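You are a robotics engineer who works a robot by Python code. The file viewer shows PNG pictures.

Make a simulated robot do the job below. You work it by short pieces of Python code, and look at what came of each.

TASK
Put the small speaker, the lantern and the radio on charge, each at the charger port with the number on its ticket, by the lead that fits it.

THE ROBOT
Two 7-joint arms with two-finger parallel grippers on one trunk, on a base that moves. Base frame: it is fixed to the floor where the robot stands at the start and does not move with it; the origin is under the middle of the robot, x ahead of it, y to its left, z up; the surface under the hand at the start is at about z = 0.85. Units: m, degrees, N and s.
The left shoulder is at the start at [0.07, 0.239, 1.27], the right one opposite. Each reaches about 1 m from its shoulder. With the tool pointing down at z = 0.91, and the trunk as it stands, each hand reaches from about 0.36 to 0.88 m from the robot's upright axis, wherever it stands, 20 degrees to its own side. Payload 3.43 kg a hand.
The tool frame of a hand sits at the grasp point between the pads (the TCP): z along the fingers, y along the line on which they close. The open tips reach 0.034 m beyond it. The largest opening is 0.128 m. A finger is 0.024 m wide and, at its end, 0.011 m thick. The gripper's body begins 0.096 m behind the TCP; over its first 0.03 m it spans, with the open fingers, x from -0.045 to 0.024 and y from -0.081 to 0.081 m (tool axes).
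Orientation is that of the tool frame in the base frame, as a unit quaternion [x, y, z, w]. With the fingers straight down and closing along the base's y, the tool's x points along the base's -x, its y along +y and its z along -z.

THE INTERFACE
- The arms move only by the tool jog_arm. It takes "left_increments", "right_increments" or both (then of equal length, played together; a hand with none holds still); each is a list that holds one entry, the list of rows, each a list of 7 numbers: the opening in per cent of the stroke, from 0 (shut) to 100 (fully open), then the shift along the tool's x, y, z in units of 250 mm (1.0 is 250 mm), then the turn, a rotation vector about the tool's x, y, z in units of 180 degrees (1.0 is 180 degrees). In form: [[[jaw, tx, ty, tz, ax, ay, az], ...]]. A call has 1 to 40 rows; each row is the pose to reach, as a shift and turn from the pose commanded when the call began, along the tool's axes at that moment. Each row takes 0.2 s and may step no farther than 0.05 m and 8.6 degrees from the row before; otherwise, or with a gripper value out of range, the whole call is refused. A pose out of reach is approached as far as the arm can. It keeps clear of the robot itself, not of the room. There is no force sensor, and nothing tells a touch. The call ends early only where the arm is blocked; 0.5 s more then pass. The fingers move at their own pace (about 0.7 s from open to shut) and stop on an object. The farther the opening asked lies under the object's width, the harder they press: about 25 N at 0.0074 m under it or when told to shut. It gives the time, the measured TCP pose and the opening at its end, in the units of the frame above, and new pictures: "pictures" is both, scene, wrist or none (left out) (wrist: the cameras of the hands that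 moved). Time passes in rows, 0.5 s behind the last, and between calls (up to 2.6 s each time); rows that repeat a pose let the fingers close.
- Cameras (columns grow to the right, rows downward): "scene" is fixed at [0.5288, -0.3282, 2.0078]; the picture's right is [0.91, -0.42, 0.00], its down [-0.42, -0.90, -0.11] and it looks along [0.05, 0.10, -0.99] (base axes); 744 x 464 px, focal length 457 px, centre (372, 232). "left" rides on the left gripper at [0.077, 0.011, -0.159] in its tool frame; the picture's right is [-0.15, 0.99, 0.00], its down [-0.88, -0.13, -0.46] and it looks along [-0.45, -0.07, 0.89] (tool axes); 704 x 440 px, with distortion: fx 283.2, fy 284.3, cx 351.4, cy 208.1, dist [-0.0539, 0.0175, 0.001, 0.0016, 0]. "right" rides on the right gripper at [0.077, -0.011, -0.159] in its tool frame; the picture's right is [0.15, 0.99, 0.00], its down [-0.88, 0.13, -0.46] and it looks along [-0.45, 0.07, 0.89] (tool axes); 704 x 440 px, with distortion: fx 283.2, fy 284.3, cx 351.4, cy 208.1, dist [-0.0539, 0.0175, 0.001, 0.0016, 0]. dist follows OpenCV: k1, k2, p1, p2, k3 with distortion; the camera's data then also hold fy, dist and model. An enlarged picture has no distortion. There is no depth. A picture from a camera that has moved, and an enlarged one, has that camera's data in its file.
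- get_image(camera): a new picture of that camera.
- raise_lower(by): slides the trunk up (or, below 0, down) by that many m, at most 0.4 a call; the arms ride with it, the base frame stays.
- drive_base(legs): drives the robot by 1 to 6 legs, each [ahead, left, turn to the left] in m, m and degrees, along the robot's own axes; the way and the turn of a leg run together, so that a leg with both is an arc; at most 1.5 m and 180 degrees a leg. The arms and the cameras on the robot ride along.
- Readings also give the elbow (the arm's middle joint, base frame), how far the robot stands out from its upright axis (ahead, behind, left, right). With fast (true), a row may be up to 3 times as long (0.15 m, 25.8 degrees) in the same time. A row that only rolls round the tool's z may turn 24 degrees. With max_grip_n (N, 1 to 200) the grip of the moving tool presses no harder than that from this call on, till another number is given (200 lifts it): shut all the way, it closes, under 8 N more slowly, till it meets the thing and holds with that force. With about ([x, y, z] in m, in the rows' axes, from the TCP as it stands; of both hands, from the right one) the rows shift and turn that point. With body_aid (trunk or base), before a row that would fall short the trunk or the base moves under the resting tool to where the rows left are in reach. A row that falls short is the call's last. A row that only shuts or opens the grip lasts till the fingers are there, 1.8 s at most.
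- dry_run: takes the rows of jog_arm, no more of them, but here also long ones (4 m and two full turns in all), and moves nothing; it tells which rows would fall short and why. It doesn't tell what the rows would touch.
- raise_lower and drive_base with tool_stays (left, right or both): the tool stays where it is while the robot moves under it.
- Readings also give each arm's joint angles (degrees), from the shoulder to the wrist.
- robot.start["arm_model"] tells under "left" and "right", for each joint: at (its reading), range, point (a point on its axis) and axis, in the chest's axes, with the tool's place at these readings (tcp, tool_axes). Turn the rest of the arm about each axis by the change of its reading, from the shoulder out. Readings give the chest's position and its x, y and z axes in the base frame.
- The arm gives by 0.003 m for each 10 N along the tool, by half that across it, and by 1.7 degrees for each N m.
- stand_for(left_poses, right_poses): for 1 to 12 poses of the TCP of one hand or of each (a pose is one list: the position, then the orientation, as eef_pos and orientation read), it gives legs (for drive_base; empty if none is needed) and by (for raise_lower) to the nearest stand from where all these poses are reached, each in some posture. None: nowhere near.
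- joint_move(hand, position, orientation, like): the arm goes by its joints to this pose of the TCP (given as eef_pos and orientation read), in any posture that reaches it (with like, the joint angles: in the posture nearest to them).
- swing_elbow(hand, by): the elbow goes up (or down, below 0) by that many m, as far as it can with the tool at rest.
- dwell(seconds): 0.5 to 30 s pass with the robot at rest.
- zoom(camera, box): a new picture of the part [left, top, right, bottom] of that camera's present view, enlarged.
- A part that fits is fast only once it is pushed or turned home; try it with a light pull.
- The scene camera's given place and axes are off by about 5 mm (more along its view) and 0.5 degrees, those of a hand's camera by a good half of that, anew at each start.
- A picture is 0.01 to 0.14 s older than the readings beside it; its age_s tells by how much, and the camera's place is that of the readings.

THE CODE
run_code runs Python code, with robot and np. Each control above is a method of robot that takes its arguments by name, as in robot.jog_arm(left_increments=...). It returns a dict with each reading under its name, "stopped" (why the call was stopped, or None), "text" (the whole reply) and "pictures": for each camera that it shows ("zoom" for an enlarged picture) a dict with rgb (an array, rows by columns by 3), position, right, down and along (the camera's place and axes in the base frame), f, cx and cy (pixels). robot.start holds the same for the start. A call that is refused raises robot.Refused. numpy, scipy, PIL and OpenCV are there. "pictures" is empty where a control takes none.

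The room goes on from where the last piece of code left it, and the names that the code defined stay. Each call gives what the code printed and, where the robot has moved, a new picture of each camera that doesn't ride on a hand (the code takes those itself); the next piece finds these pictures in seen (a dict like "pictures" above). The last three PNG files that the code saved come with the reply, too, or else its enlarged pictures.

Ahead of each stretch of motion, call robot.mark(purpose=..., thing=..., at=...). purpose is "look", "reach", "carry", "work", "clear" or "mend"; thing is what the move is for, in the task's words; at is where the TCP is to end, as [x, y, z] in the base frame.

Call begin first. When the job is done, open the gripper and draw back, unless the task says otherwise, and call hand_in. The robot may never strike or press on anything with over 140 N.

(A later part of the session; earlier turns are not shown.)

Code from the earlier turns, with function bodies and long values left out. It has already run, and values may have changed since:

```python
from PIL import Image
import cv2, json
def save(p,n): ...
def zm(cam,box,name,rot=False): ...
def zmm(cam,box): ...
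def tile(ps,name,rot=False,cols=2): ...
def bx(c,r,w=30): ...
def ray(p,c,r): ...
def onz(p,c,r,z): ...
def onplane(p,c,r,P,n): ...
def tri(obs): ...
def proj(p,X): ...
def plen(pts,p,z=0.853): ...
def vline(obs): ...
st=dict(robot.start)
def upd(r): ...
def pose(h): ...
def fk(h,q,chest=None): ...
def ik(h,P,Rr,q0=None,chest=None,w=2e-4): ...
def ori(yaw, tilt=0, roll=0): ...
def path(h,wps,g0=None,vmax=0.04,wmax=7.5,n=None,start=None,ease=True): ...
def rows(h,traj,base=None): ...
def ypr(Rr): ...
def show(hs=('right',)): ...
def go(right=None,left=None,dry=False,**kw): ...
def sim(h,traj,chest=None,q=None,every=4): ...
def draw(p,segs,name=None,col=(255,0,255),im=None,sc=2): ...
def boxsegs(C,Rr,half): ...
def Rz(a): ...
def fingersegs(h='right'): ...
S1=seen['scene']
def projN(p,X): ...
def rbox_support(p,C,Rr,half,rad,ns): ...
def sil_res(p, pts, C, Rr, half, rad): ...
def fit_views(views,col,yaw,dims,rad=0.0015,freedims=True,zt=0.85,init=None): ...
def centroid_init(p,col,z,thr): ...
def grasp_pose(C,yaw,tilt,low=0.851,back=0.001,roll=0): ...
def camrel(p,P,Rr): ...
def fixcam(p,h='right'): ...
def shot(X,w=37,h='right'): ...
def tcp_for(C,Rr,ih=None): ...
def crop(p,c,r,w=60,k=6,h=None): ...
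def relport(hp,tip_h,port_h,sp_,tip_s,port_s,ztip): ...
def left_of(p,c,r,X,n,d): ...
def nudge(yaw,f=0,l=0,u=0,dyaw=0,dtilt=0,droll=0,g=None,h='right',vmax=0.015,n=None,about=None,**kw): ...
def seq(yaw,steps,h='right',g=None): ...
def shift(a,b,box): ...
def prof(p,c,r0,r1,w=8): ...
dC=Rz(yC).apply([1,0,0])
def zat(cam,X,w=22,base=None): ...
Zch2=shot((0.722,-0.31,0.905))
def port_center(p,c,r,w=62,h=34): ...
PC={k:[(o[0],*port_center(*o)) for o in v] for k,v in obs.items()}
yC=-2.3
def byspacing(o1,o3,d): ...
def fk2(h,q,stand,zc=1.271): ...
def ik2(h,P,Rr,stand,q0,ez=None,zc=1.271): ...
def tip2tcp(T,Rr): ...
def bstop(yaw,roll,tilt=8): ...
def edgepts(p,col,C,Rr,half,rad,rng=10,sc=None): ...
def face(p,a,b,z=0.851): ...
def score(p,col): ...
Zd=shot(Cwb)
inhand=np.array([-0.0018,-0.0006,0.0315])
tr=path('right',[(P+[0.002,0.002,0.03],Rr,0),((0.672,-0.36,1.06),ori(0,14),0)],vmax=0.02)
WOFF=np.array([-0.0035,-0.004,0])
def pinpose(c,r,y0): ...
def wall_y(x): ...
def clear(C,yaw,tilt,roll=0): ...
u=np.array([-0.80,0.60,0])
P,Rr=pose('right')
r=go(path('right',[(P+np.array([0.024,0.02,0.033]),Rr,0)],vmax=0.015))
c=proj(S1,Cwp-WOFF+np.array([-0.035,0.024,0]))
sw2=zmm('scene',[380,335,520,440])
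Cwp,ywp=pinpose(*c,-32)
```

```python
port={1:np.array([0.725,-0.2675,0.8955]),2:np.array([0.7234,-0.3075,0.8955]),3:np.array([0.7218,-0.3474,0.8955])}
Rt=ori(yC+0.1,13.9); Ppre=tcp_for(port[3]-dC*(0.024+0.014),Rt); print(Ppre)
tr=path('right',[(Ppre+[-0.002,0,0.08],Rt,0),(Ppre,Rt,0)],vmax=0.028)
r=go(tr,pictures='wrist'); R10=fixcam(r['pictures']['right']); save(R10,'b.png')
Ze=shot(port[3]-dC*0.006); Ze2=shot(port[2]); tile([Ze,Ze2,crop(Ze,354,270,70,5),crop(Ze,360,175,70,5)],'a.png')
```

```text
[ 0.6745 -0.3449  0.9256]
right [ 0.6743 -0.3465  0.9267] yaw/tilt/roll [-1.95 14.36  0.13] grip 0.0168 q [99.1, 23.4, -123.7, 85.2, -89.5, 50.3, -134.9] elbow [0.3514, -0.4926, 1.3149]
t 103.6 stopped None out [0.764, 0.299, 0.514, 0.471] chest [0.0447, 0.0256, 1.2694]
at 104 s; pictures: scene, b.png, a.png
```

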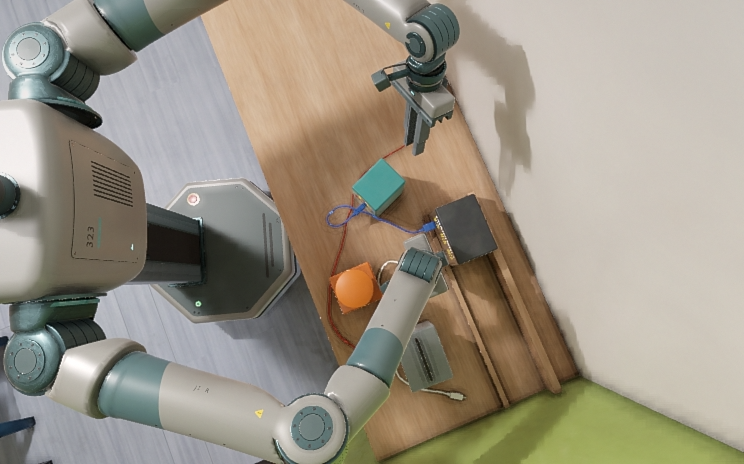

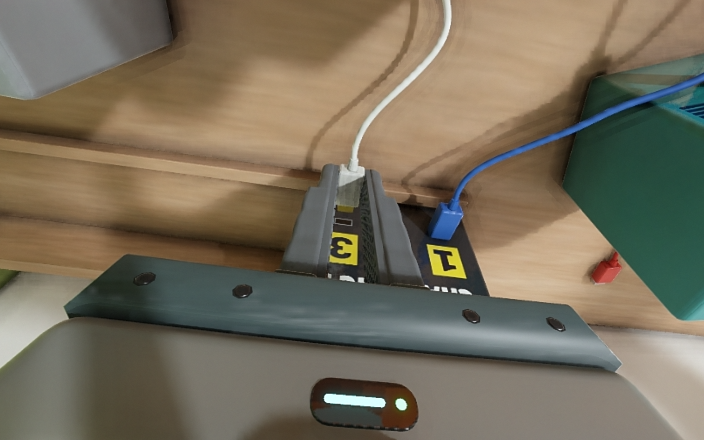

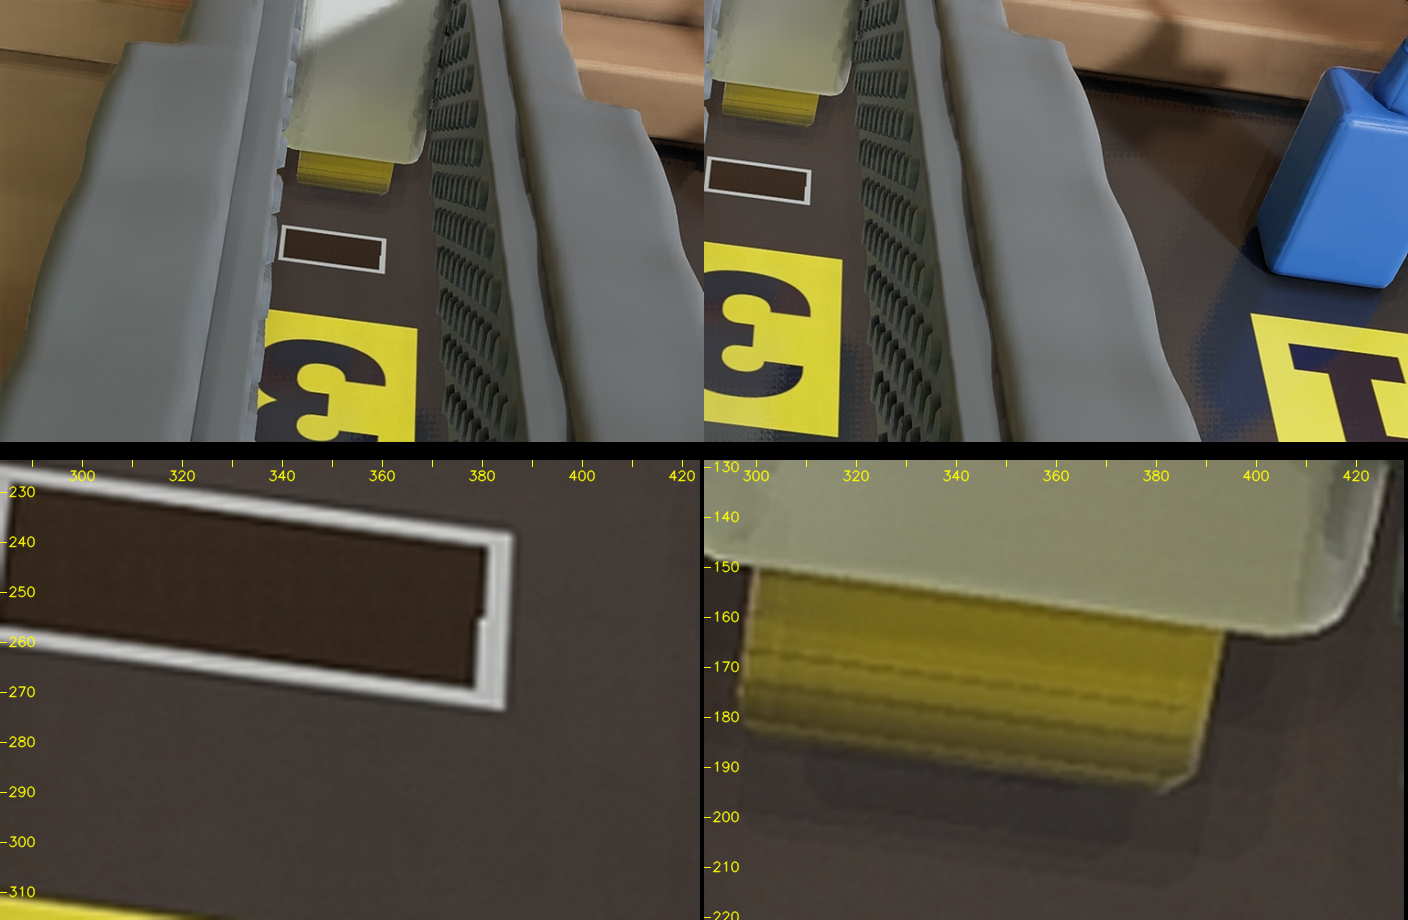

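```python
def ycorner(p,c,r,w=8):
    im=p['rgb'].astype(np.float32); s=np.ascontiguousarray((im[...,1]-im[...,2]))
    return cv2.cornerSubPix(s,np.float32([[[c,r]]]),(w,w),(-1,-1),(3,40,0.01))[0,0]
# calibrate the label corners against the port spacing in the earlier full view
A1,A3=byspacing(PC[1][1],PC[3][2],0.080)
lab={}
for n,c in dict(l3r=(243.5,229),l3l=(136,218),l1l=(478,252),l1r=(584,262),l2l=(308,235),l2r=(414,245)).items():
    k=ycorner(Zch2,*c,5); lab[n]=Rz(-yC).apply(onplane(Zch2,*k,A3,dC)-A3); print(n,k,lab[n])
k3=ycorner(Ze2,138,260); k1=ycorner(Ze2,547,314); d=lab['l1l'][1]-lab['l3r'][1]; print(k3,k1,d)
B1,B3=byspacing((Ze2,*k1),(Ze2,*k3),d); print(B1,B3,np.degrees(np.arctan2(*(B1-B3)[1::-1]))-90)
c3=port_center(Ze,332,249,64,34); X=onplane(Ze,*c3,B3,dC); print(c3,X,B3[2]-lab['l3r'][2])
P,Rr=pose('right'); zc=(P+Rr.apply(inhand))[2]
a=onz(Ze,299,183.5,zc+0.0019); b=onz(Ze,381.5,195,zc+0.0019); T=(a+b)/2
print('zc',zc,'tip',T,np.linalg.norm(a-b),np.degrees(np.arctan2(*(b-a)[1::-1]))-90,'rel',Rz(-yC).apply(X-T),X[2]-zc)
```

```text
l3r [243.4723 228.6173] [0.     0.0121 0.0129]
l3l [136.8142 218.0197] [ 0.     -0.0131  0.0128]
l1l [478.1694 251.0484] [0.     0.068  0.0128]
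l1r [584.0051 261.5884] [0.     0.0934 0.0129]
l2l [308.3872 234.8061] [0.     0.0275 0.0129]
l2r [414.3315 245.0533] [0.     0.0527 0.0128]
[137.7168 259.3026] [545.92   312.7495] 0.0558210151748374
[ 0.724  -0.2817  0.9088] [ 0.7215 -0.3374  0.9088] -2.599132928931269
[332.3995 248.8719] [ 0.721  -0.3494  0.896 ] 0.8959238660864645
zc 0.896629569620962 tip [ 0.7076 -0.3494  0.8985] 0.010921015003730246 -2.819139228347936 rel [ 0.0134  0.0005 -0.0025] -0.0005799376724779925
at 104 s; pictures: none, as the robot has not moved
```

```python
port[3]=X.copy()
robot.mark(purpose='work',thing='big plug of the white lead into charger port 3',at=(P+dC*0.024+[0,0,-0.0015]).tolist())
r=go(nudge(yC,0.0122,0.0005,-0.0015,dyaw=0.1,dtilt=-0.2,about=Rr.inv().apply(T-P),vmax=0.006))
Zg=shot(port[3]-dC*0.002); Zh=shot(port[2]); tile([crop(Zg,354,225,70,8)],'a.png',cols=1); save(Zh,'b.png')
```

```text
right [ 0.6876 -0.3456  0.9242] yaw/tilt/roll [-1.95 14.25  0.13] grip 0.0168 q [98.2, 22.3, -122.9, 82.2, -88.3, 50.7, -137.1] elbow [0.3589, -0.4862, 1.3079]
t 104.8 stopped None out [0.765, 0.299, 0.514, 0.463] chest [0.0447, 0.0256, 1.2694]
at 105 s; pictures: scene, a.png, b.png
```

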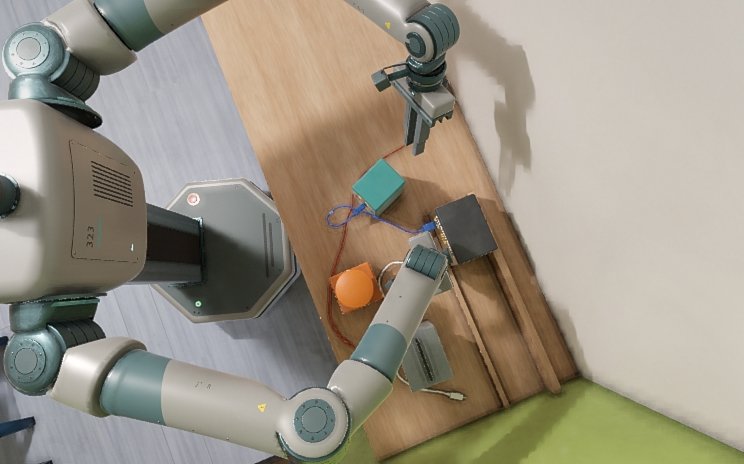

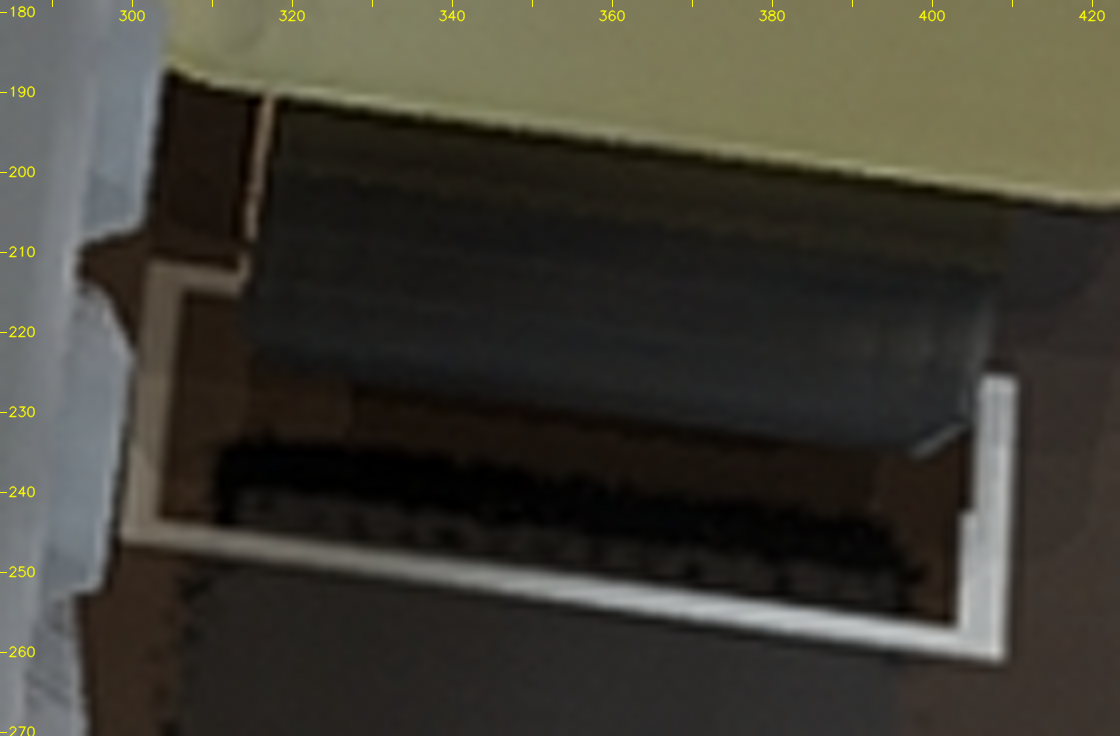

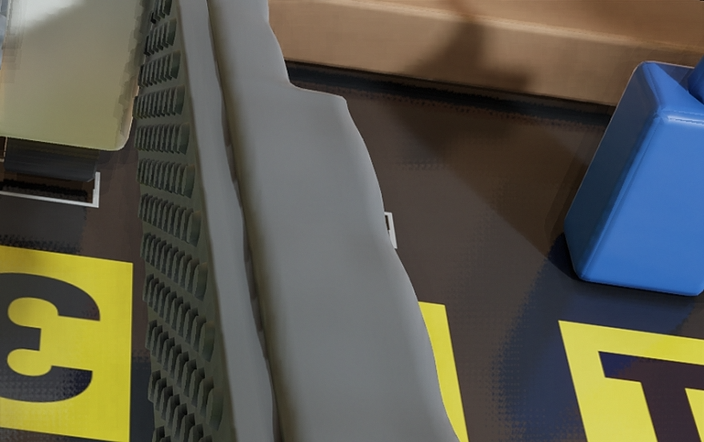

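```python
k3=ycorner(Zh,133,263); k1=ycorner(Zh,559,320); print(k3,k1)
B1,B3=byspacing((Zh,*k1),(Zh,*k3),d); print(B1,B3)
X=onplane(Zg,354.5,235.8,B3,dC); P,Rr=pose('right'); zc=(P+Rr.apply(inhand))[2]
a=onz(Zg,316.5,223.5,zc+0.0019); b=onz(Zg,398,235.5,zc+0.0019); T=(a+b)/2
print('zc',zc,'X',X,'tip',T,np.linalg.norm(a-b),'rel',Rz(-yC).apply(X-T),X[2]-zc)
print('sides',Rz(-yC).apply(onz(Zg,314,214,zc)-X),Rz(-yC).apply(onz(Zg,406,226,zc+0.0023)-X))
lv=robot.get_image(camera='left')['pictures']['left']; save(lv,'b.png'); save(zat('left',X-dC*0.003,37,lv),'c.png'); save(zat('scene',X-dC*0.003,22,S1),'a.png')
```

```text
[132.2064 262.7411] [557.836  319.8156]
[ 0.7255 -0.2809  0.9081] [ 0.7229 -0.3367  0.9081]
zc 0.8941106826843248 X [ 0.7224 -0.3488  0.8951] tip [ 0.7205 -0.3486  0.896 ] 0.010791789295538853 rel [ 0.002  -0.0002 -0.0009] 0.0010289898333457614
sides [-0.002  -0.0057 -0.001 ] [-0.0041  0.0063  0.0013]
at 105 s; pictures: b.png, c.png, a.png
```

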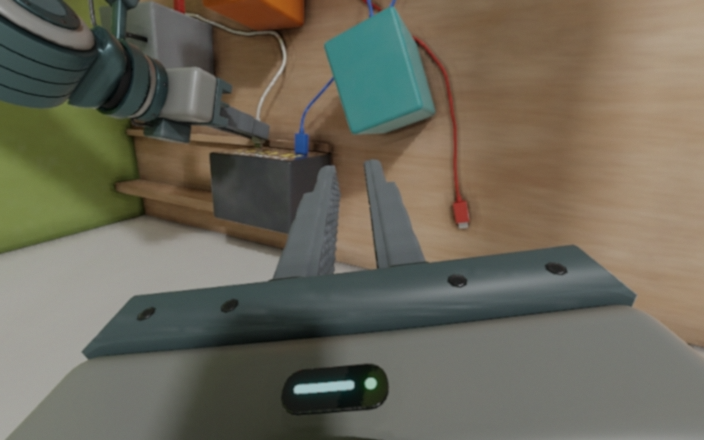

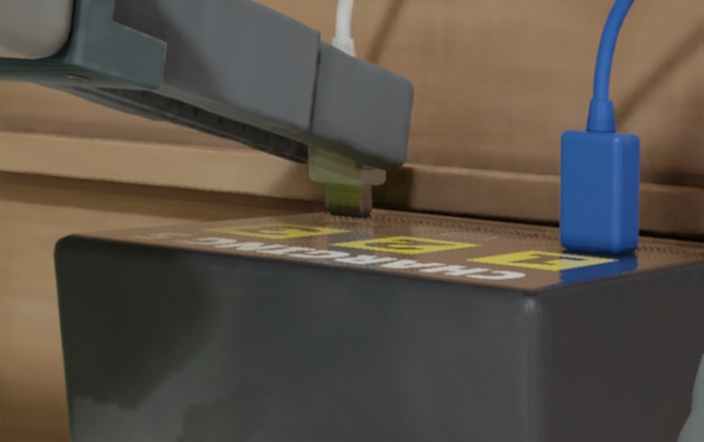

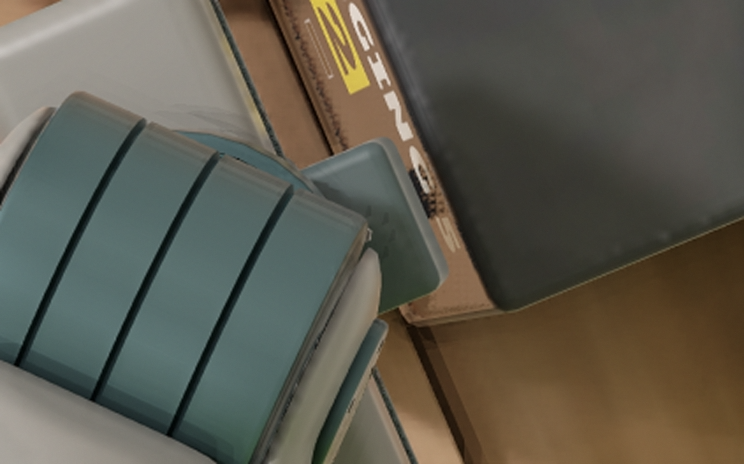

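```python
Lz=fixcam(zat('left',X-dC*0.003,37,lv),'left')
c=crop(Lz,400,222,110,6,45); im=c['rgb'].astype(float); im=np.clip((im-30)*2.2,0,255).astype(np.uint8); Image.fromarray(im).save('a.png')
print(proj(Lz,X),proj(Lz,X+Rz(yC).apply([0,0.04,0])),proj(Lz,X-dC*0.001),proj(Lz,X+[0,0,0.001]))
```

```text
[346.9479 228.6303] [467.6224 241.0354] [346.7892 224.9804] [344.5469 228.8724]
at 105 s; pictures: a.png
```

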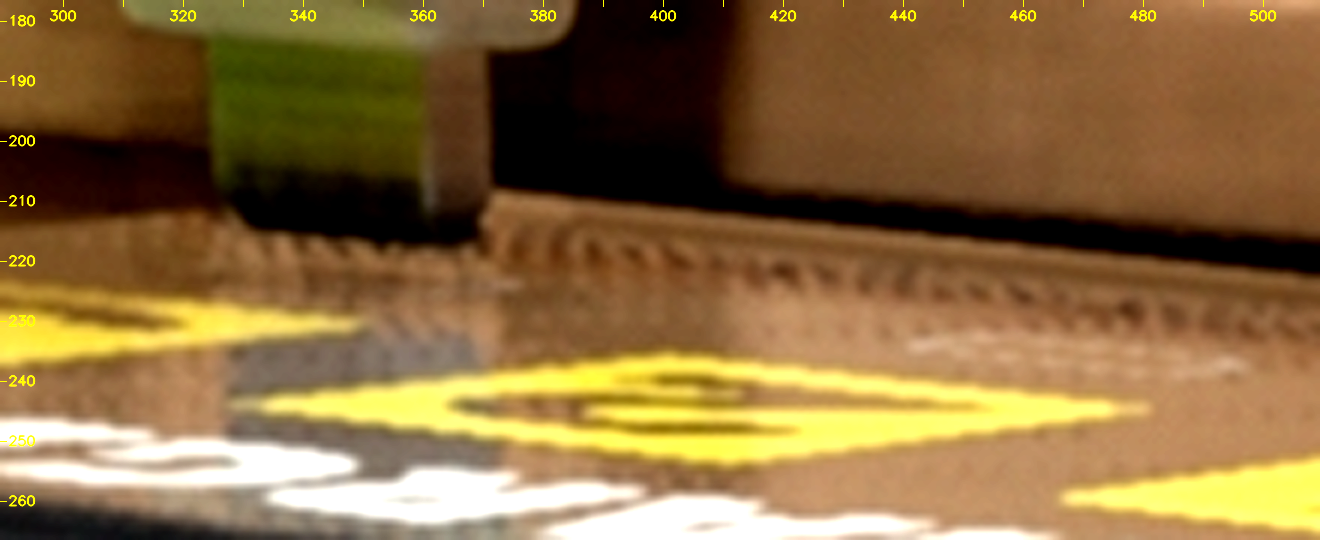

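```python
r=go(seq(yC,[(0.6,-.3,.6),(1.8,-.3,.6),(3.1,-.3,.6),(4.4,-.3,.6)]))
Zg=shot(port[3]-dC*0.002); Lz=fixcam(zat('left',X-dC*0.003,37,lv),'left'); tile([crop(Zg,354,225,70,8),crop(Lz,350,205,70,8,30)],'a.png',cols=1)
```

```text
right [ 0.69   -0.3465  0.924 ] yaw/tilt/roll [-2.06 13.78  0.13] grip 0.0168 q [97.8, 21.7, -122.5, 80.6, -87.1, 51.5, -138.5] elbow [0.362, -0.4807, 1.3051]
t 105.9 stopped None out [0.765, 0.299, 0.514, 0.46] chest [0.0444, 0.0255, 1.2694]
at 106 s; pictures: scene, a.png
```

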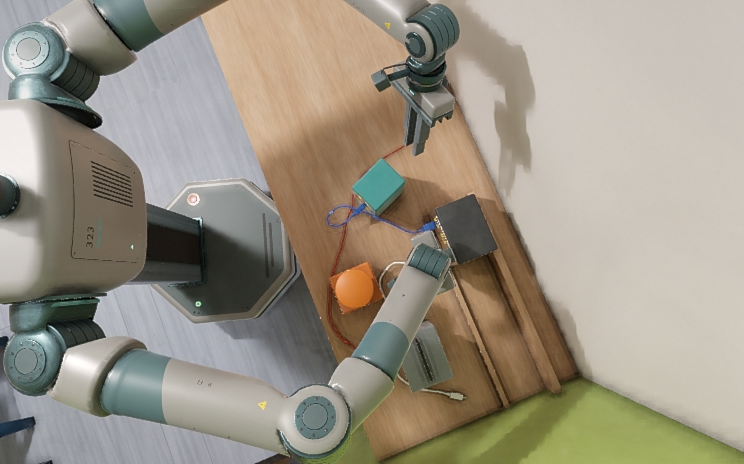

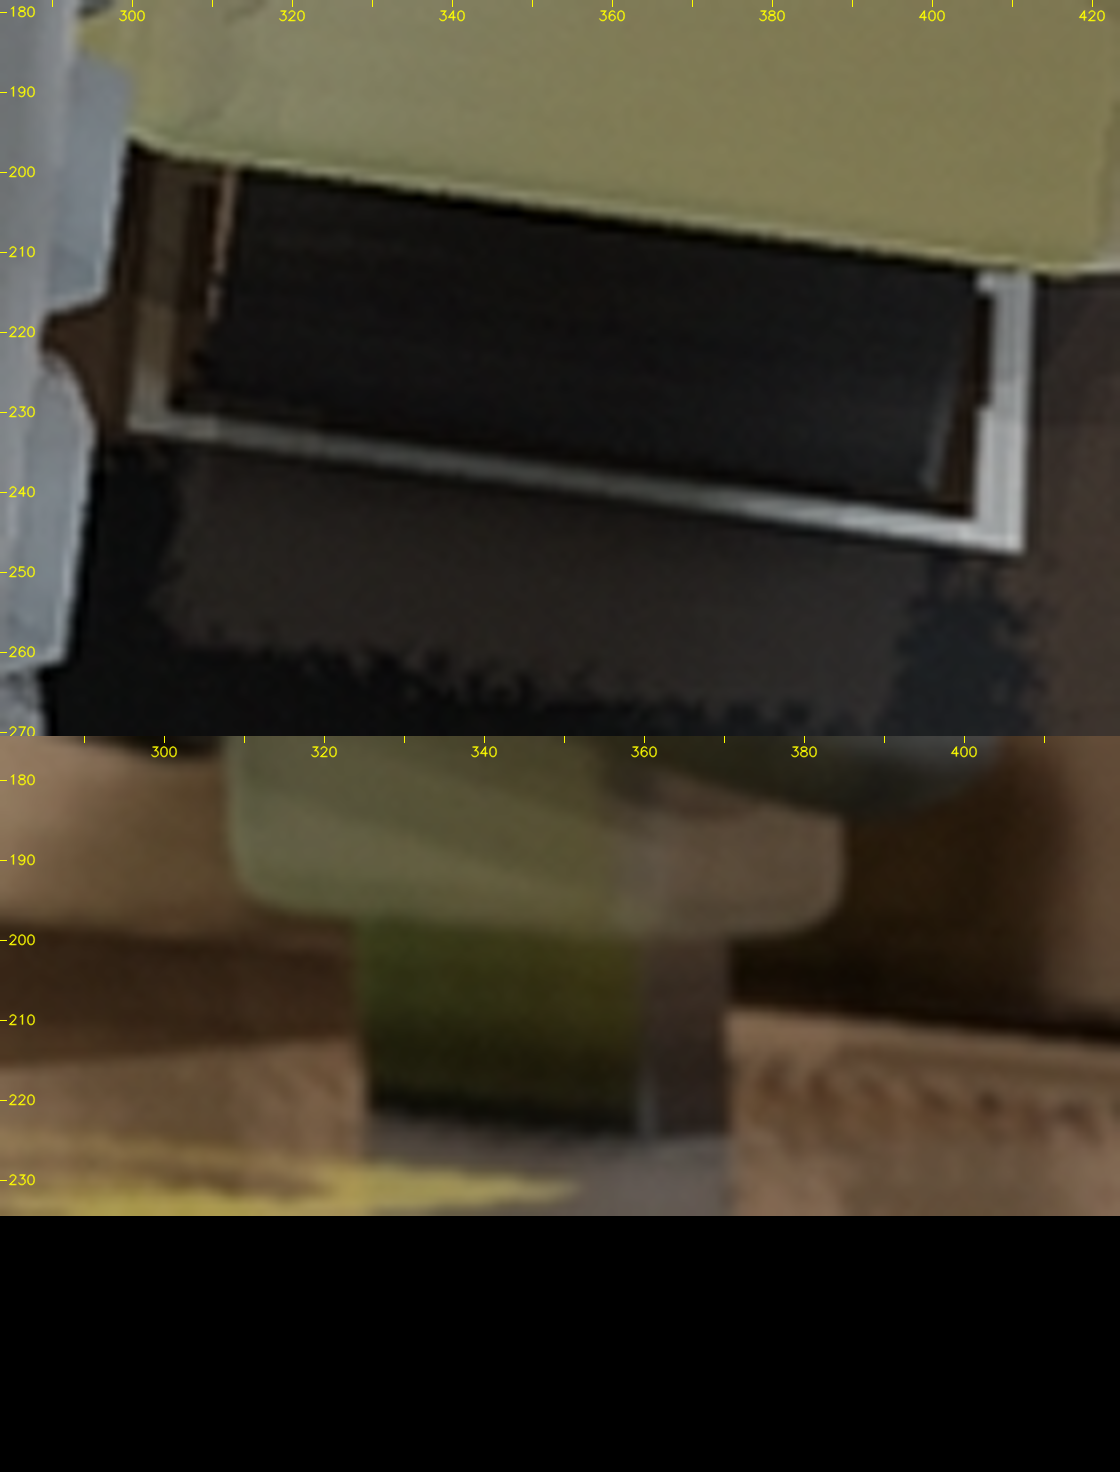

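```python
r=go(seq(yC,[(1.7*i,0,0) for i in range(1,9)]))
Zg2=shot(port[3]-dC*0.002); print(prof(Zg2,352,150,400)); Lz=fixcam(zat('left',X-dC*0.003,37,lv),'left'); tile([Zg2,Lz],'a.png')
```

```text
right [ 0.6992 -0.3474  0.9249] yaw/tilt/roll [-2.19 13.21  0.02] grip 0.0168 q [96.9, 20.5, -121.6, 77.1, -85.1, 52.8, -141.4] elbow [0.3688, -0.4754, 1.2997]
t 107.8 stopped None out [0.774, 0.299, 0.513, 0.451] chest [0.0426, 0.027, 1.2698]
[(179, 6), (251, 16), (255, 18), (266, 4), (296, 24), (320, 24), (343, 21), (371, 21), (393, 22)]
at 108 s; pictures: scene, a.png
```

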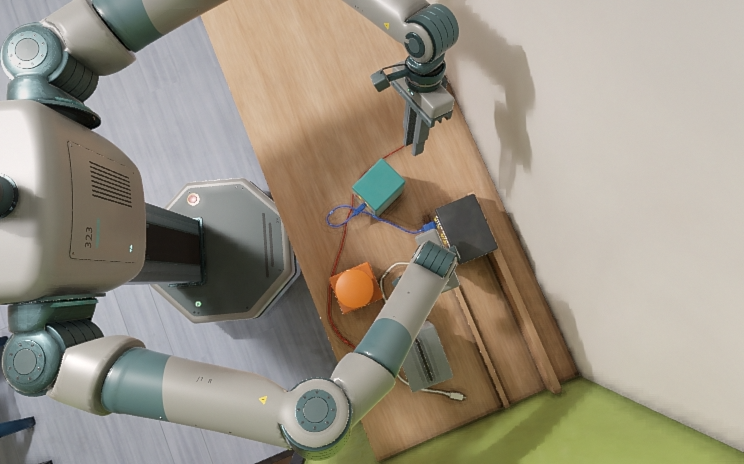

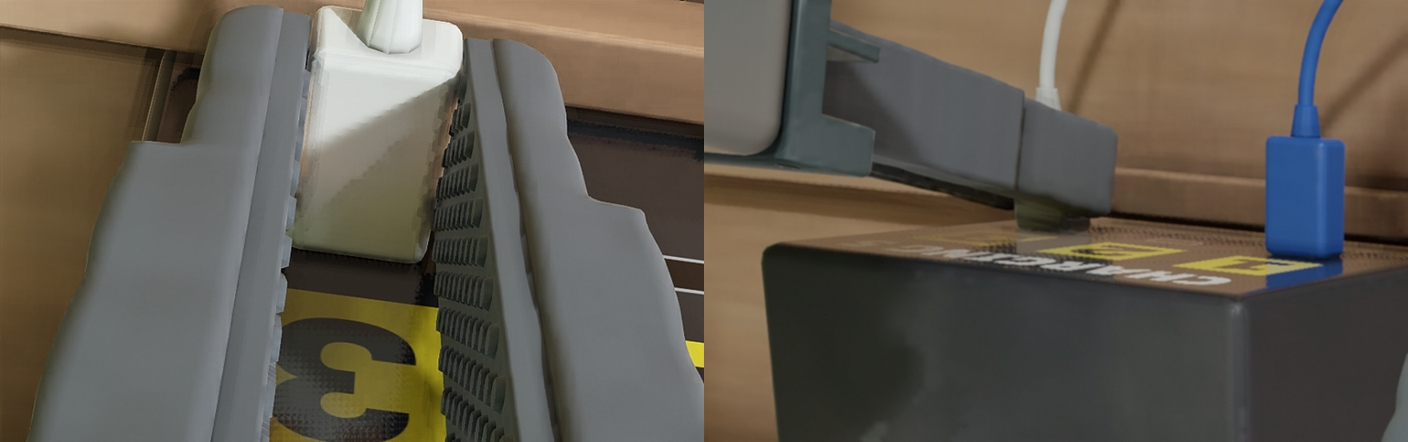

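```python
r=go(seq(yC,[(-2.5,0,0),(-5,0,0),(-7.5,0,0),(-9.8,0,0)]))
Zg3=shot(port[3]-dC*0.002); print(prof(Zg3,352,200,330))
Cwp,ywp=pinpose(*proj(S1,Cwp-WOFF),-36); print(Cwp,ywp,clear(Cwp,ywp,14))
P,Rr=pose('right'); ax=Rr.apply([0,0,1]); P1=P+dC*0.0015
Pg,Rg=grasp_pose(Cwp,ywp,14,low=0.8500,back=0.0015); Ph=Pg-Rg.apply([0,0,0.05])
tr=[(P1,Rr,0.025),(P1,Rr,0.025)]+path('right',[(P-ax*0.035,Rr,0.026),((0.66,-0.42,1.04),ori(-10,14),0.028),((0.61,-0.60,1.055),ori(-30,14),0.028),(Pg-Rg.apply([0,0,0.115]),Rg,0.028),(Ph,Rg,0.028)],g0=0.025,vmax=0.035)
for p,r_,g in tr[2:]: print((p+r_.apply([0,0,0.034])).round(3),end='')
print(); sim('right',tr[2:],every=2); go(tr,dry=True)
```

```text
right [ 0.6992 -0.3468  0.9232] yaw/tilt/roll [-2.2  14.37 -0.07] grip 0.0168 q [97.5, 21.3, -122.1, 79.5, -87.3, 51.4, -138.8] elbow [0.3628, -0.4789, 1.3039]
t 108.9 stopped None out [0.772, 0.299, 0.514, 0.457] chest [0.0451, 0.0262, 1.2672]
[(251, 15), (254, 19), (266, 4), (297, 25), (322, 23)]
[ 0.5965 -0.6678  0.8565] -36.12063805219234 {'wall': np.float64(0.0222), 'handle': np.float64(0.0224), 'top': np.float64(0.0107)}
[ 0.705 -0.347  0.899][ 0.699 -0.347  0.924][ 0.69  -0.358  0.955][ 0.68  -0.383  0.985][ 0.671 -0.413  1.004][ 0.662 -0.442  1.011][ 0.653 -0.477  1.015][ 0.645 -0.515  1.018][ 0.636 -0.553  1.02 ][ 0.625 -0.586  1.022][ 0.612 -0.612  1.02 ][ 0.589 -0.634  0.999][ 0.573 -0.649  0.968][ 0.575 -0.657  0.938][ 0.582 -0.66   0.911][ 0.586 -0.66   0.901]
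0 [ 0.697 -0.347  0.932] [  98.   21. -122.   79.  -87.   52. -140.] 0.0 elbow [ 0.365 -0.481  1.305]
2 [ 0.681 -0.357  0.988] [ 103.   24. -121.   84.  -85.   56. -137.] 0.0 elbow [ 0.345 -0.497  1.343]
4 [ 0.663 -0.412  1.037] [ 108.   30. -121.   86.  -82.   60. -138.] 0.0 elbow [ 0.309 -0.526  1.37 ]
6 [ 0.645 -0.475  1.048] [ 109.   35. -122.   84.  -81.   61. -138.] 0.0 elbow [ 0.279 -0.55   1.372]
8 [ 0.628 -0.549  1.053] [ 110.   40. -123.   80.  -80.   62. -139.] 0.0 elbow [ 0.252 -0.571  1.368]
10 [ 0.605 -0.607  1.053] [ 110.   44. -124.   77.  -80.   63. -139.] 0.0 elbow [ 0.228 -0.587  1.364]
12 [ 0.566 -0.645  1.001] [ 108.   48. -127.   80.  -84.   59. -135.] 0.0 elbow [ 0.201 -0.606  1.341]
14 [ 0.575 -0.655  0.944] [ 101.   46. -127.   75.  -84.   54. -136.] 0.0 elbow [ 0.22  -0.601  1.309]
15 [ 0.579 -0.655  0.934] [ 100.   46. -127.   73.  -84.   53. -137.] 0.0 elbow [ 0.226 -0.599  1.303]
every row is in reach
at 109 s; pictures: scene, a.png
```

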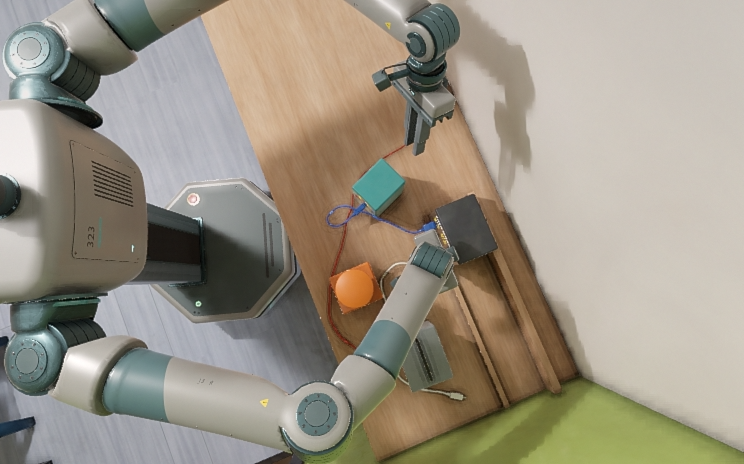

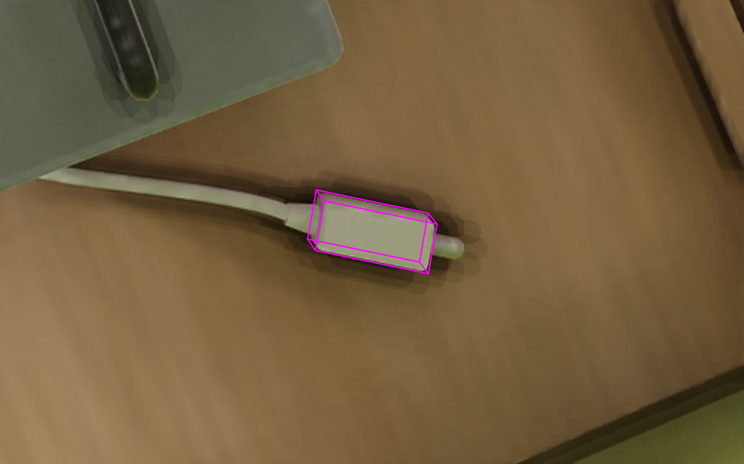

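```python
robot.mark(purpose='reach',thing='pin plug of the white lead',at=Pg.tolist())
r=go(tr,pictures='wrist'); R11=fixcam(r['pictures']['right']); save(R11,'b.png')
Zb=shot(Cwp); f=fit_views([Zb],'white',ywp,(0.030,0.0128,0.012),freedims=False,init=Cwp,zt=0.8505); print(f)
im=draw(Zb,boxsegs(f[0][0][0],Rz(f[0][0][1]),f[1]/2000),sc=1); tile([dict(rgb=im),zat('scene',port[3]-dC*0.01,22,S1)],'a.png')
print(clear(f[0][0][0],f[0][0][1],14))
```

```text
right [ 0.5757 -0.6563  0.9384] yaw/tilt/roll [-35.78  13.4   -0.02] grip 0.0279 q [98.5, 47.3, -122.7, 74.3, -86.6, 56.1, -136.5] elbow [0.2129, -0.6048, 1.2992]
t 113.5 stopped None out [0.765, 0.299, 0.512, 0.619] chest [0.0437, 0.0259, 1.2686]
([(array([ 0.5963, -0.6678,  0.8565]), np.float64(-36.34646459100687))], array([29.9999, 12.801 , 12.    ]), np.float64(0.5356529811763835))
{'wall': np.float64(0.0224), 'handle': np.float64(0.0224), 'top': np.float64(0.0107)}
at 114 s; pictures: scene, b.png, a.png
```

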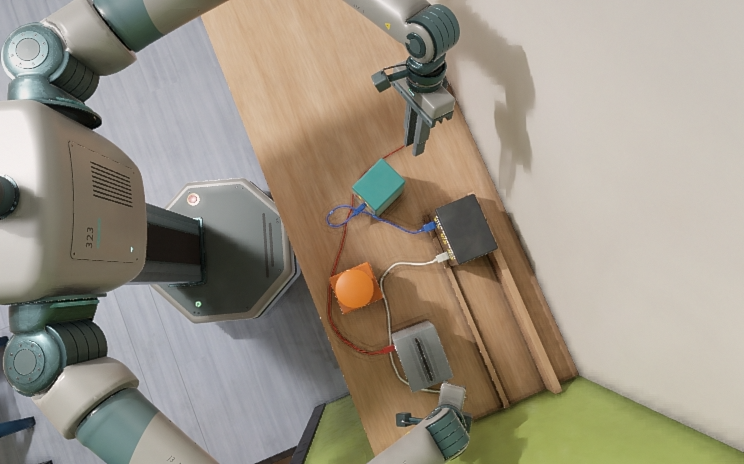

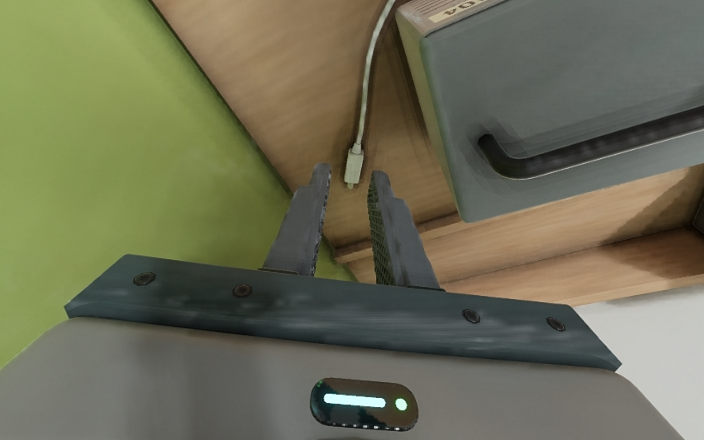

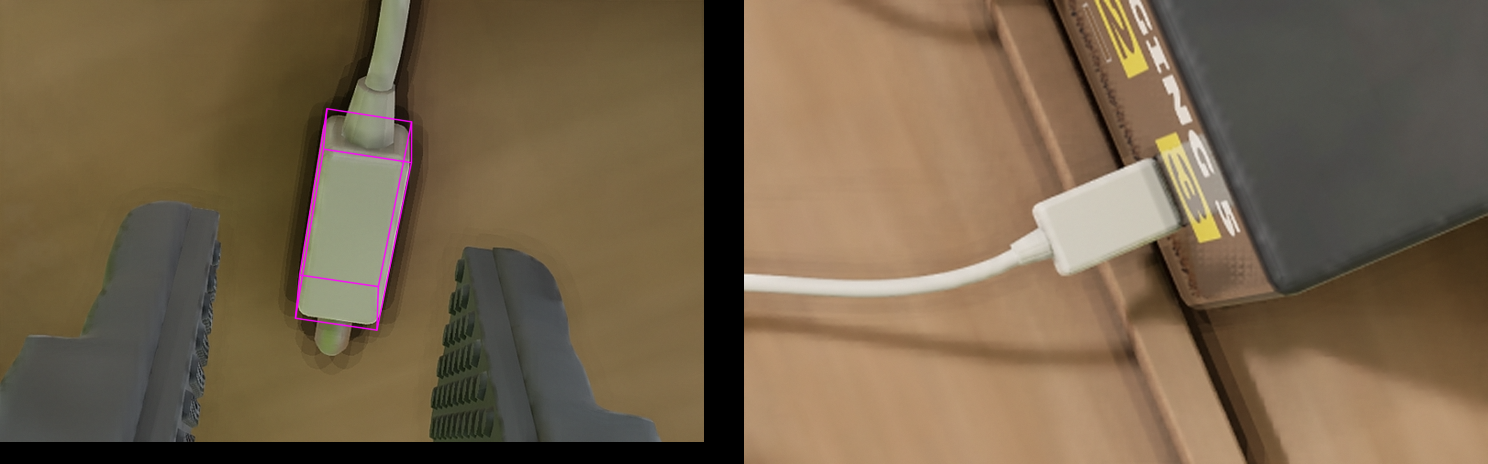

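```python
Cwp=f[0][0][0]+Rz(-36).apply([0,-0.0003,0]); ywp=-36.3
Pg,Rg=grasp_pose(Cwp,ywp,14,low=0.8490,back=0.002)
tr=path('right',[(Pg,Rg,0.024)],vmax=0.015)+[(Pg,Rg,0.024),(Pg,Rg,0.0)]
r=go(tr); G5=pose('right'); print(Pg)
Zd=shot(Cwp); f=fit_views([Zd],'white',ywp,(0.030,0.0128,0.012),freedims=False,init=Cwp,zt=0.8505); print(f)
draw(Zd,boxsegs(f[0][0][0],Rz(f[0][0][1]),f[1]/2000),'a.png',sc=2)
print(G5[1].inv().apply(f[0][0][0]-G5[0]))
```

```text
right [ 0.5883 -0.6598  0.8867] yaw/tilt/roll [-36.76  14.27   0.02] grip 0.0119 q [92.5, 44.0, -122.9, 68.3, -86.6, 50.8, -136.9] elbow [0.2326, -0.5938, 1.2675]
t 115.7 stopped None out [0.775, 0.299, 0.513, 0.601] chest [0.044, 0.0265, 1.2726]
[ 0.5879 -0.6619  0.8849]
([(array([ 0.5967, -0.6674,  0.8565]), np.float64(-35.71845337979273))], array([29.9999, 12.8   , 12.    ]), np.float64(0.3462050822151923))
[-0.0035 -0.0011  0.0321]
at 116 s; pictures: scene, a.png
```

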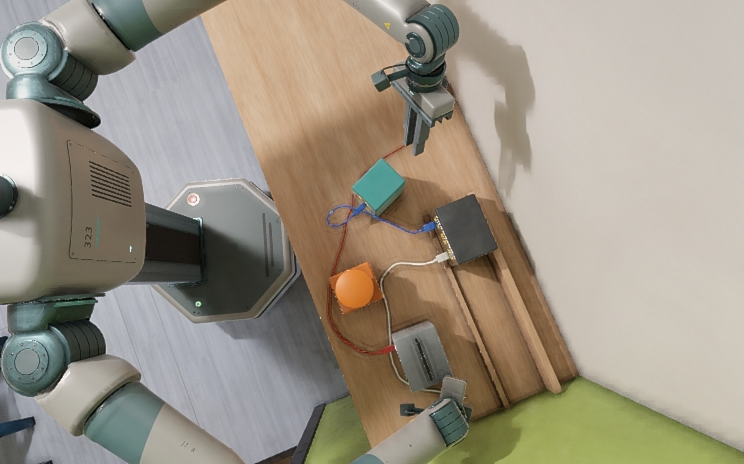

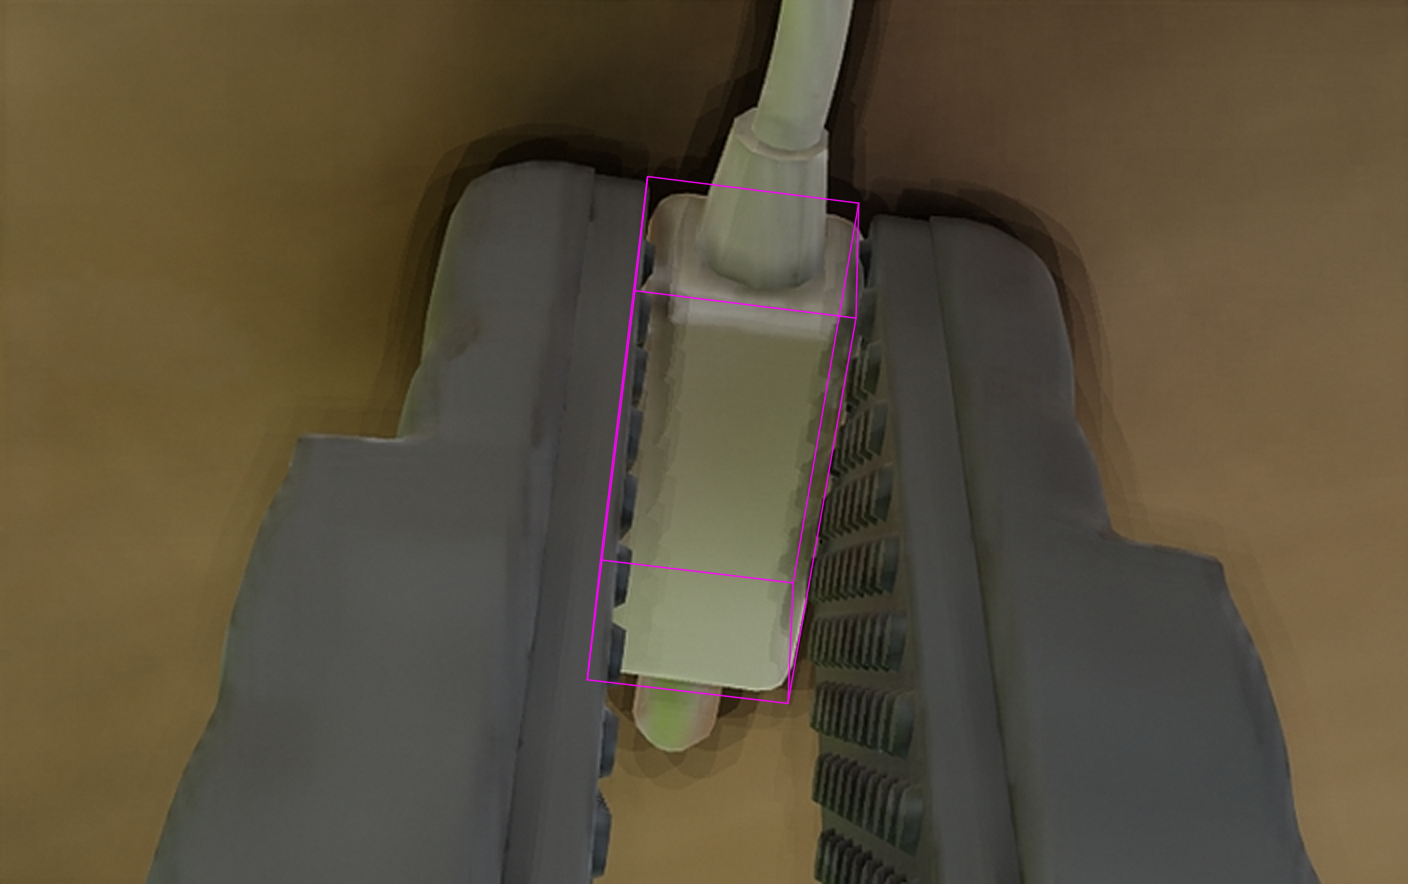

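```python
inhand=np.array([-0.0032,-0.0007,0.0316])
P,Rr=pose('right'); ax=Rr.apply([0,0,1])
tr=path('right',[(P-ax*0.045,Rr,0),((0.545,-0.635,1.0),Rr,0),((0.455,-0.57,1.02),ori(-28,14),0),((0.395,-0.46,0.985),ori(-12,14),0)],vmax=0.022)
for p,r_,g in tr: print((p+r_.apply([0,0,0.034])).round(3),end='')
print(); q=sim('right',tr,every=2)
yL=-2.0; dL=Rz(yL).apply([1,0,0]); lL=Rz(yL).apply([0,1,0]); pL=np.array([0.4386,-0.3258,0.8948])
Rt=ori(yL,14.2); Ppre=tcp_for(pL-dL*(0.015+0.009+0.014),Rt)
tr2=path('right',[((0.383,-0.36,0.945),Rt,0),(Ppre,Rt,0)],start=tr[-1][:2],vmax=0.022); sim('right',tr2,q=q,every=2)
go(tr+tr2,dry=True)
```

```text
[ 0.594 -0.664  0.859][ 0.592 -0.662  0.875][ 0.587 -0.658  0.896][ 0.58  -0.655  0.917][ 0.571 -0.65   0.94 ][ 0.561 -0.645  0.959][ 0.549 -0.638  0.969][ 0.533 -0.629  0.975][ 0.515 -0.617  0.98 ][ 0.495 -0.603  0.984][ 0.477 -0.589  0.986][ 0.462 -0.574  0.987][ 0.45  -0.558  0.986][ 0.438 -0.541  0.983][ 0.428 -0.523  0.978][ 0.418 -0.503  0.971][ 0.41  -0.483  0.962][ 0.405 -0.467  0.955][ 0.403 -0.462  0.952]
0 [ 0.588 -0.659  0.892] [  92.   44. -123.   68.  -86.   51. -137.] 0.0 elbow [ 0.239 -0.592  1.27 ]
2 [ 0.58  -0.653  0.929] [  97.   46. -123.   73.  -87.   54. -135.] 0.0 elbow [ 0.224 -0.6    1.293]
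4 [ 0.564 -0.645  0.973] [ 102.   49. -124.   79.  -88.   58. -133.] 0.0 elbow [ 0.201 -0.609  1.32 ]
6 [ 0.542 -0.633  1.002] [ 107.   52. -124.   86.  -89.   61. -130.] 0.0 elbow [ 0.175 -0.617  1.337]
8 [ 0.508 -0.613  1.013] [ 110.   57. -125.   95.  -92.   62. -128.] 0.0 elbow [ 0.14  -0.628  1.343]
10 [ 0.47  -0.585  1.019] [ 113.   61. -125.  105.  -95.   64. -126.] 0.0 elbow [ 0.106 -0.636  1.345]
12 [ 0.442 -0.554  1.019] [ 114.   64. -126.  113.  -98.   65. -125.] 0.0 elbow [ 0.085 -0.64   1.342]
14 [ 0.42  -0.52   1.011] [ 114.   66. -127.  120. -101.   65. -124.] 0.0 elbow [ 0.075 -0.642  1.338]
16 [ 0.402 -0.481  0.995] [ 113.   65. -127.  127. -105.   64. -121.] 0.0 elbow [ 0.079 -0.642  1.333]
18 [ 0.395 -0.46   0.985] [ 111.   64. -127.  130. -108.   63. -119.] 0.0 elbow [ 0.087 -0.641  1.33 ]
0 [ 0.393 -0.455  0.983] [ 111.   64. -128.  130. -108.   63. -119.] 0.0 elbow [ 0.089 -0.641  1.33 ]
2 [ 0.386 -0.419  0.971] [ 108.   61. -127.  134. -112.   62. -114.] 0.0 elbow [ 0.112 -0.637  1.326]
4 [ 0.383 -0.38   0.954] [ 105.   56. -127.  137. -118.   62. -109.] 0.0 elbow [ 0.147 -0.629  1.319]
6 [ 0.385 -0.342  0.935] [ 100.   51. -126.  138. -122.   63. -102.] 0.0 elbow [ 0.19  -0.615  1.305]
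8 [ 0.39  -0.323  0.925] [  98.   47. -125.  138. -124.   64.  -98.] 0.0 elbow [ 0.214 -0.605  1.295]
every row is in reach
at 116 s; pictures: scene
```

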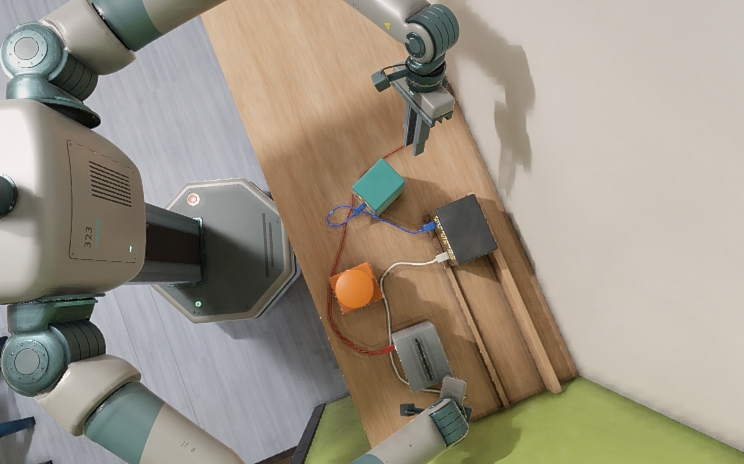

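```python
robot.mark(purpose='carry',thing='pin plug of the white lead, to the lantern',at=Ppre.tolist())
tr=path('right',[(P-ax*0.045,Rr,0),((0.545,-0.632,1.045),ori(-33,14),0)],vmax=0.024)
r=go(tr,pictures='wrist'); save(r['pictures']['right'],'a.png')
if st['right_grip_width']>0.01:
    r=upd(robot.drive_base(legs=[[-0.028,0.048,0]])); show(('right','left')); print(st['robot x, y, heading'])
    save(robot.get_image(camera='right')['pictures']['right'],'b.png')
```

```text
right [ 0.5462 -0.6322  1.0427] yaw/tilt/roll [-32.65  14.08   0.17] grip 0.0119 q [111.1, 53.0, -122.9, 87.1, -86.6, 64.8, -134.9] elbow [0.1627, -0.6176, 1.3508]
t 118.1 stopped None out [0.765, 0.299, 0.512, 0.65] chest [0.043, 0.0266, 1.2689]
right [ 0.5367 -0.5789  1.0406] yaw/tilt/roll [-32.8   13.95  -0.21] grip 0.0119 q [111.1, 52.8, -123.0, 86.9, -86.8, 65.0, -134.9] elbow [0.1536, -0.5601, 1.3529]
left [ 0.7184 -0.0474  1.1104] yaw/tilt/roll [  9.58 -14.64 -19.63] grip 0.0198 q [89.2, 30.9, -78.8, 78.9, -74.3, 84.5, -104.7] elbow [0.6004, 0.3362, 1.2684]
t 119.9 stopped None out [0.765, 0.299, 0.511, 0.65] chest [0.0351, 0.0776, 1.2689]
[0.0266, 0.0821, -19.5]
at 120 s; pictures: scene, a.png, b.png
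```

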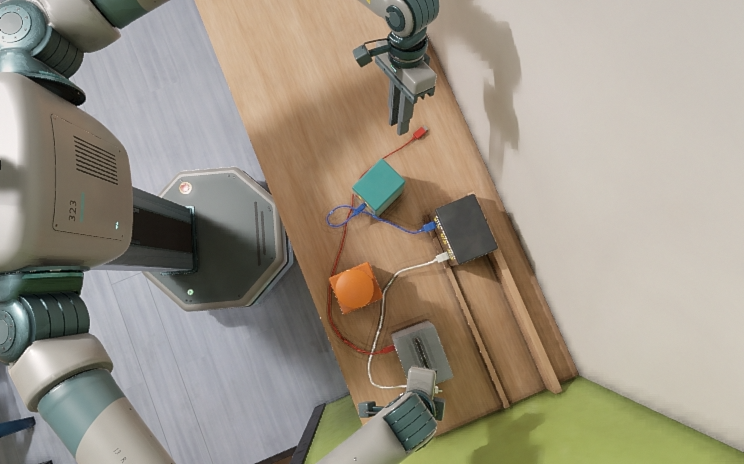

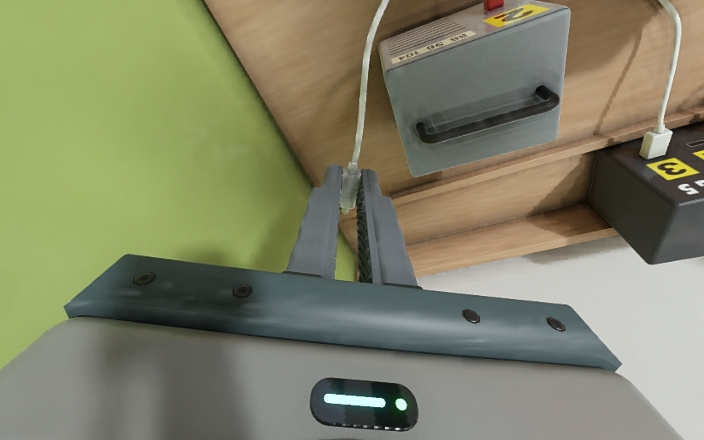

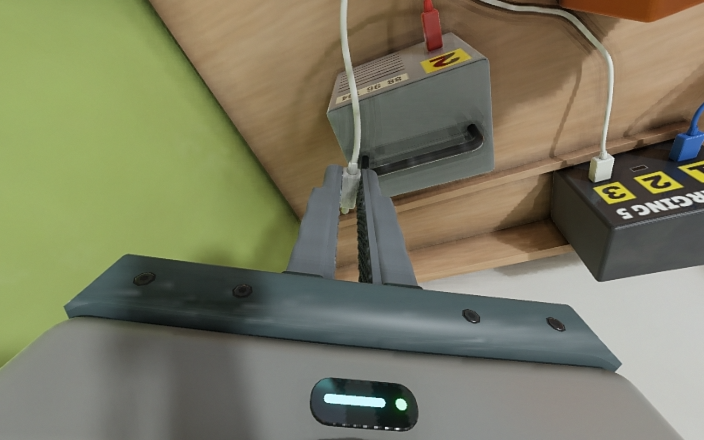

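```python
save(zmm('scene',[315,290,435,400]),'a.png')
P,Rr=pose('right')
tr=path('right',[((0.455,-0.545,1.025),ori(-25,14),0),((0.395,-0.45,0.985),ori(-10,14),0)],vmax=0.022)
q=sim('right',tr,every=2)
tr2=path('right',[((0.383,-0.36,0.945),Rt,0),(Ppre,Rt,0)],start=tr[-1][:2],vmax=0.022); sim('right',tr2,q=q,every=2)
```

```text
0 [ 0.531 -0.578  1.04 ] [ 111.   53. -123.   87.  -87.   65. -135.] 0.0 elbow [ 0.156 -0.567  1.35 ]
2 [ 0.494 -0.567  1.035] [ 113.   58. -124.   96.  -90.   65. -135.] 0.0 elbow [ 0.119 -0.578  1.347]
4 [ 0.459 -0.548  1.026] [ 114.   63. -125.  104.  -93.   65. -134.] 0.0 elbow [ 0.087 -0.586  1.341]
6 [ 0.433 -0.524  1.016] [ 114.   66. -126.  111.  -96.   64. -135.] 0.0 elbow [ 0.065 -0.591  1.334]
8 [ 0.41  -0.49   1.002] [ 114.   68. -127.  117.  -99.   63. -134.] 0.0 elbow [ 0.053 -0.593  1.327]
10 [ 0.396 -0.455  0.987] [ 113.   67. -127.  123. -103.   62. -132.] 0.0 elbow [ 0.056 -0.593  1.323]
11 [ 0.395 -0.45   0.985] [ 112.   67. -127.  124. -103.   62. -131.] 0.0 elbow [ 0.057 -0.593  1.322]
0 [ 0.393 -0.445  0.983] [ 112.   67. -127.  124. -104.   62. -131.] 0.0 elbow [ 0.059 -0.593  1.322]
2 [ 0.386 -0.413  0.97 ] [ 110.   65. -128.  129. -108.   61. -126.] 0.0 elbow [ 0.073 -0.592  1.319]
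4 [ 0.383 -0.376  0.953] [ 107.   62. -128.  132. -113.   60. -121.] 0.0 elbow [ 0.1   -0.588  1.314]
6 [ 0.385 -0.341  0.935] [ 103.   57. -127.  134. -118.   60. -114.] 0.0 elbow [ 0.137 -0.579  1.305]
8 [ 0.39  -0.323  0.925] [ 100.   54. -126.  134. -120.   60. -110.] 0.0 elbow [ 0.158 -0.573  1.298]
at 120 s; pictures: a.png
```

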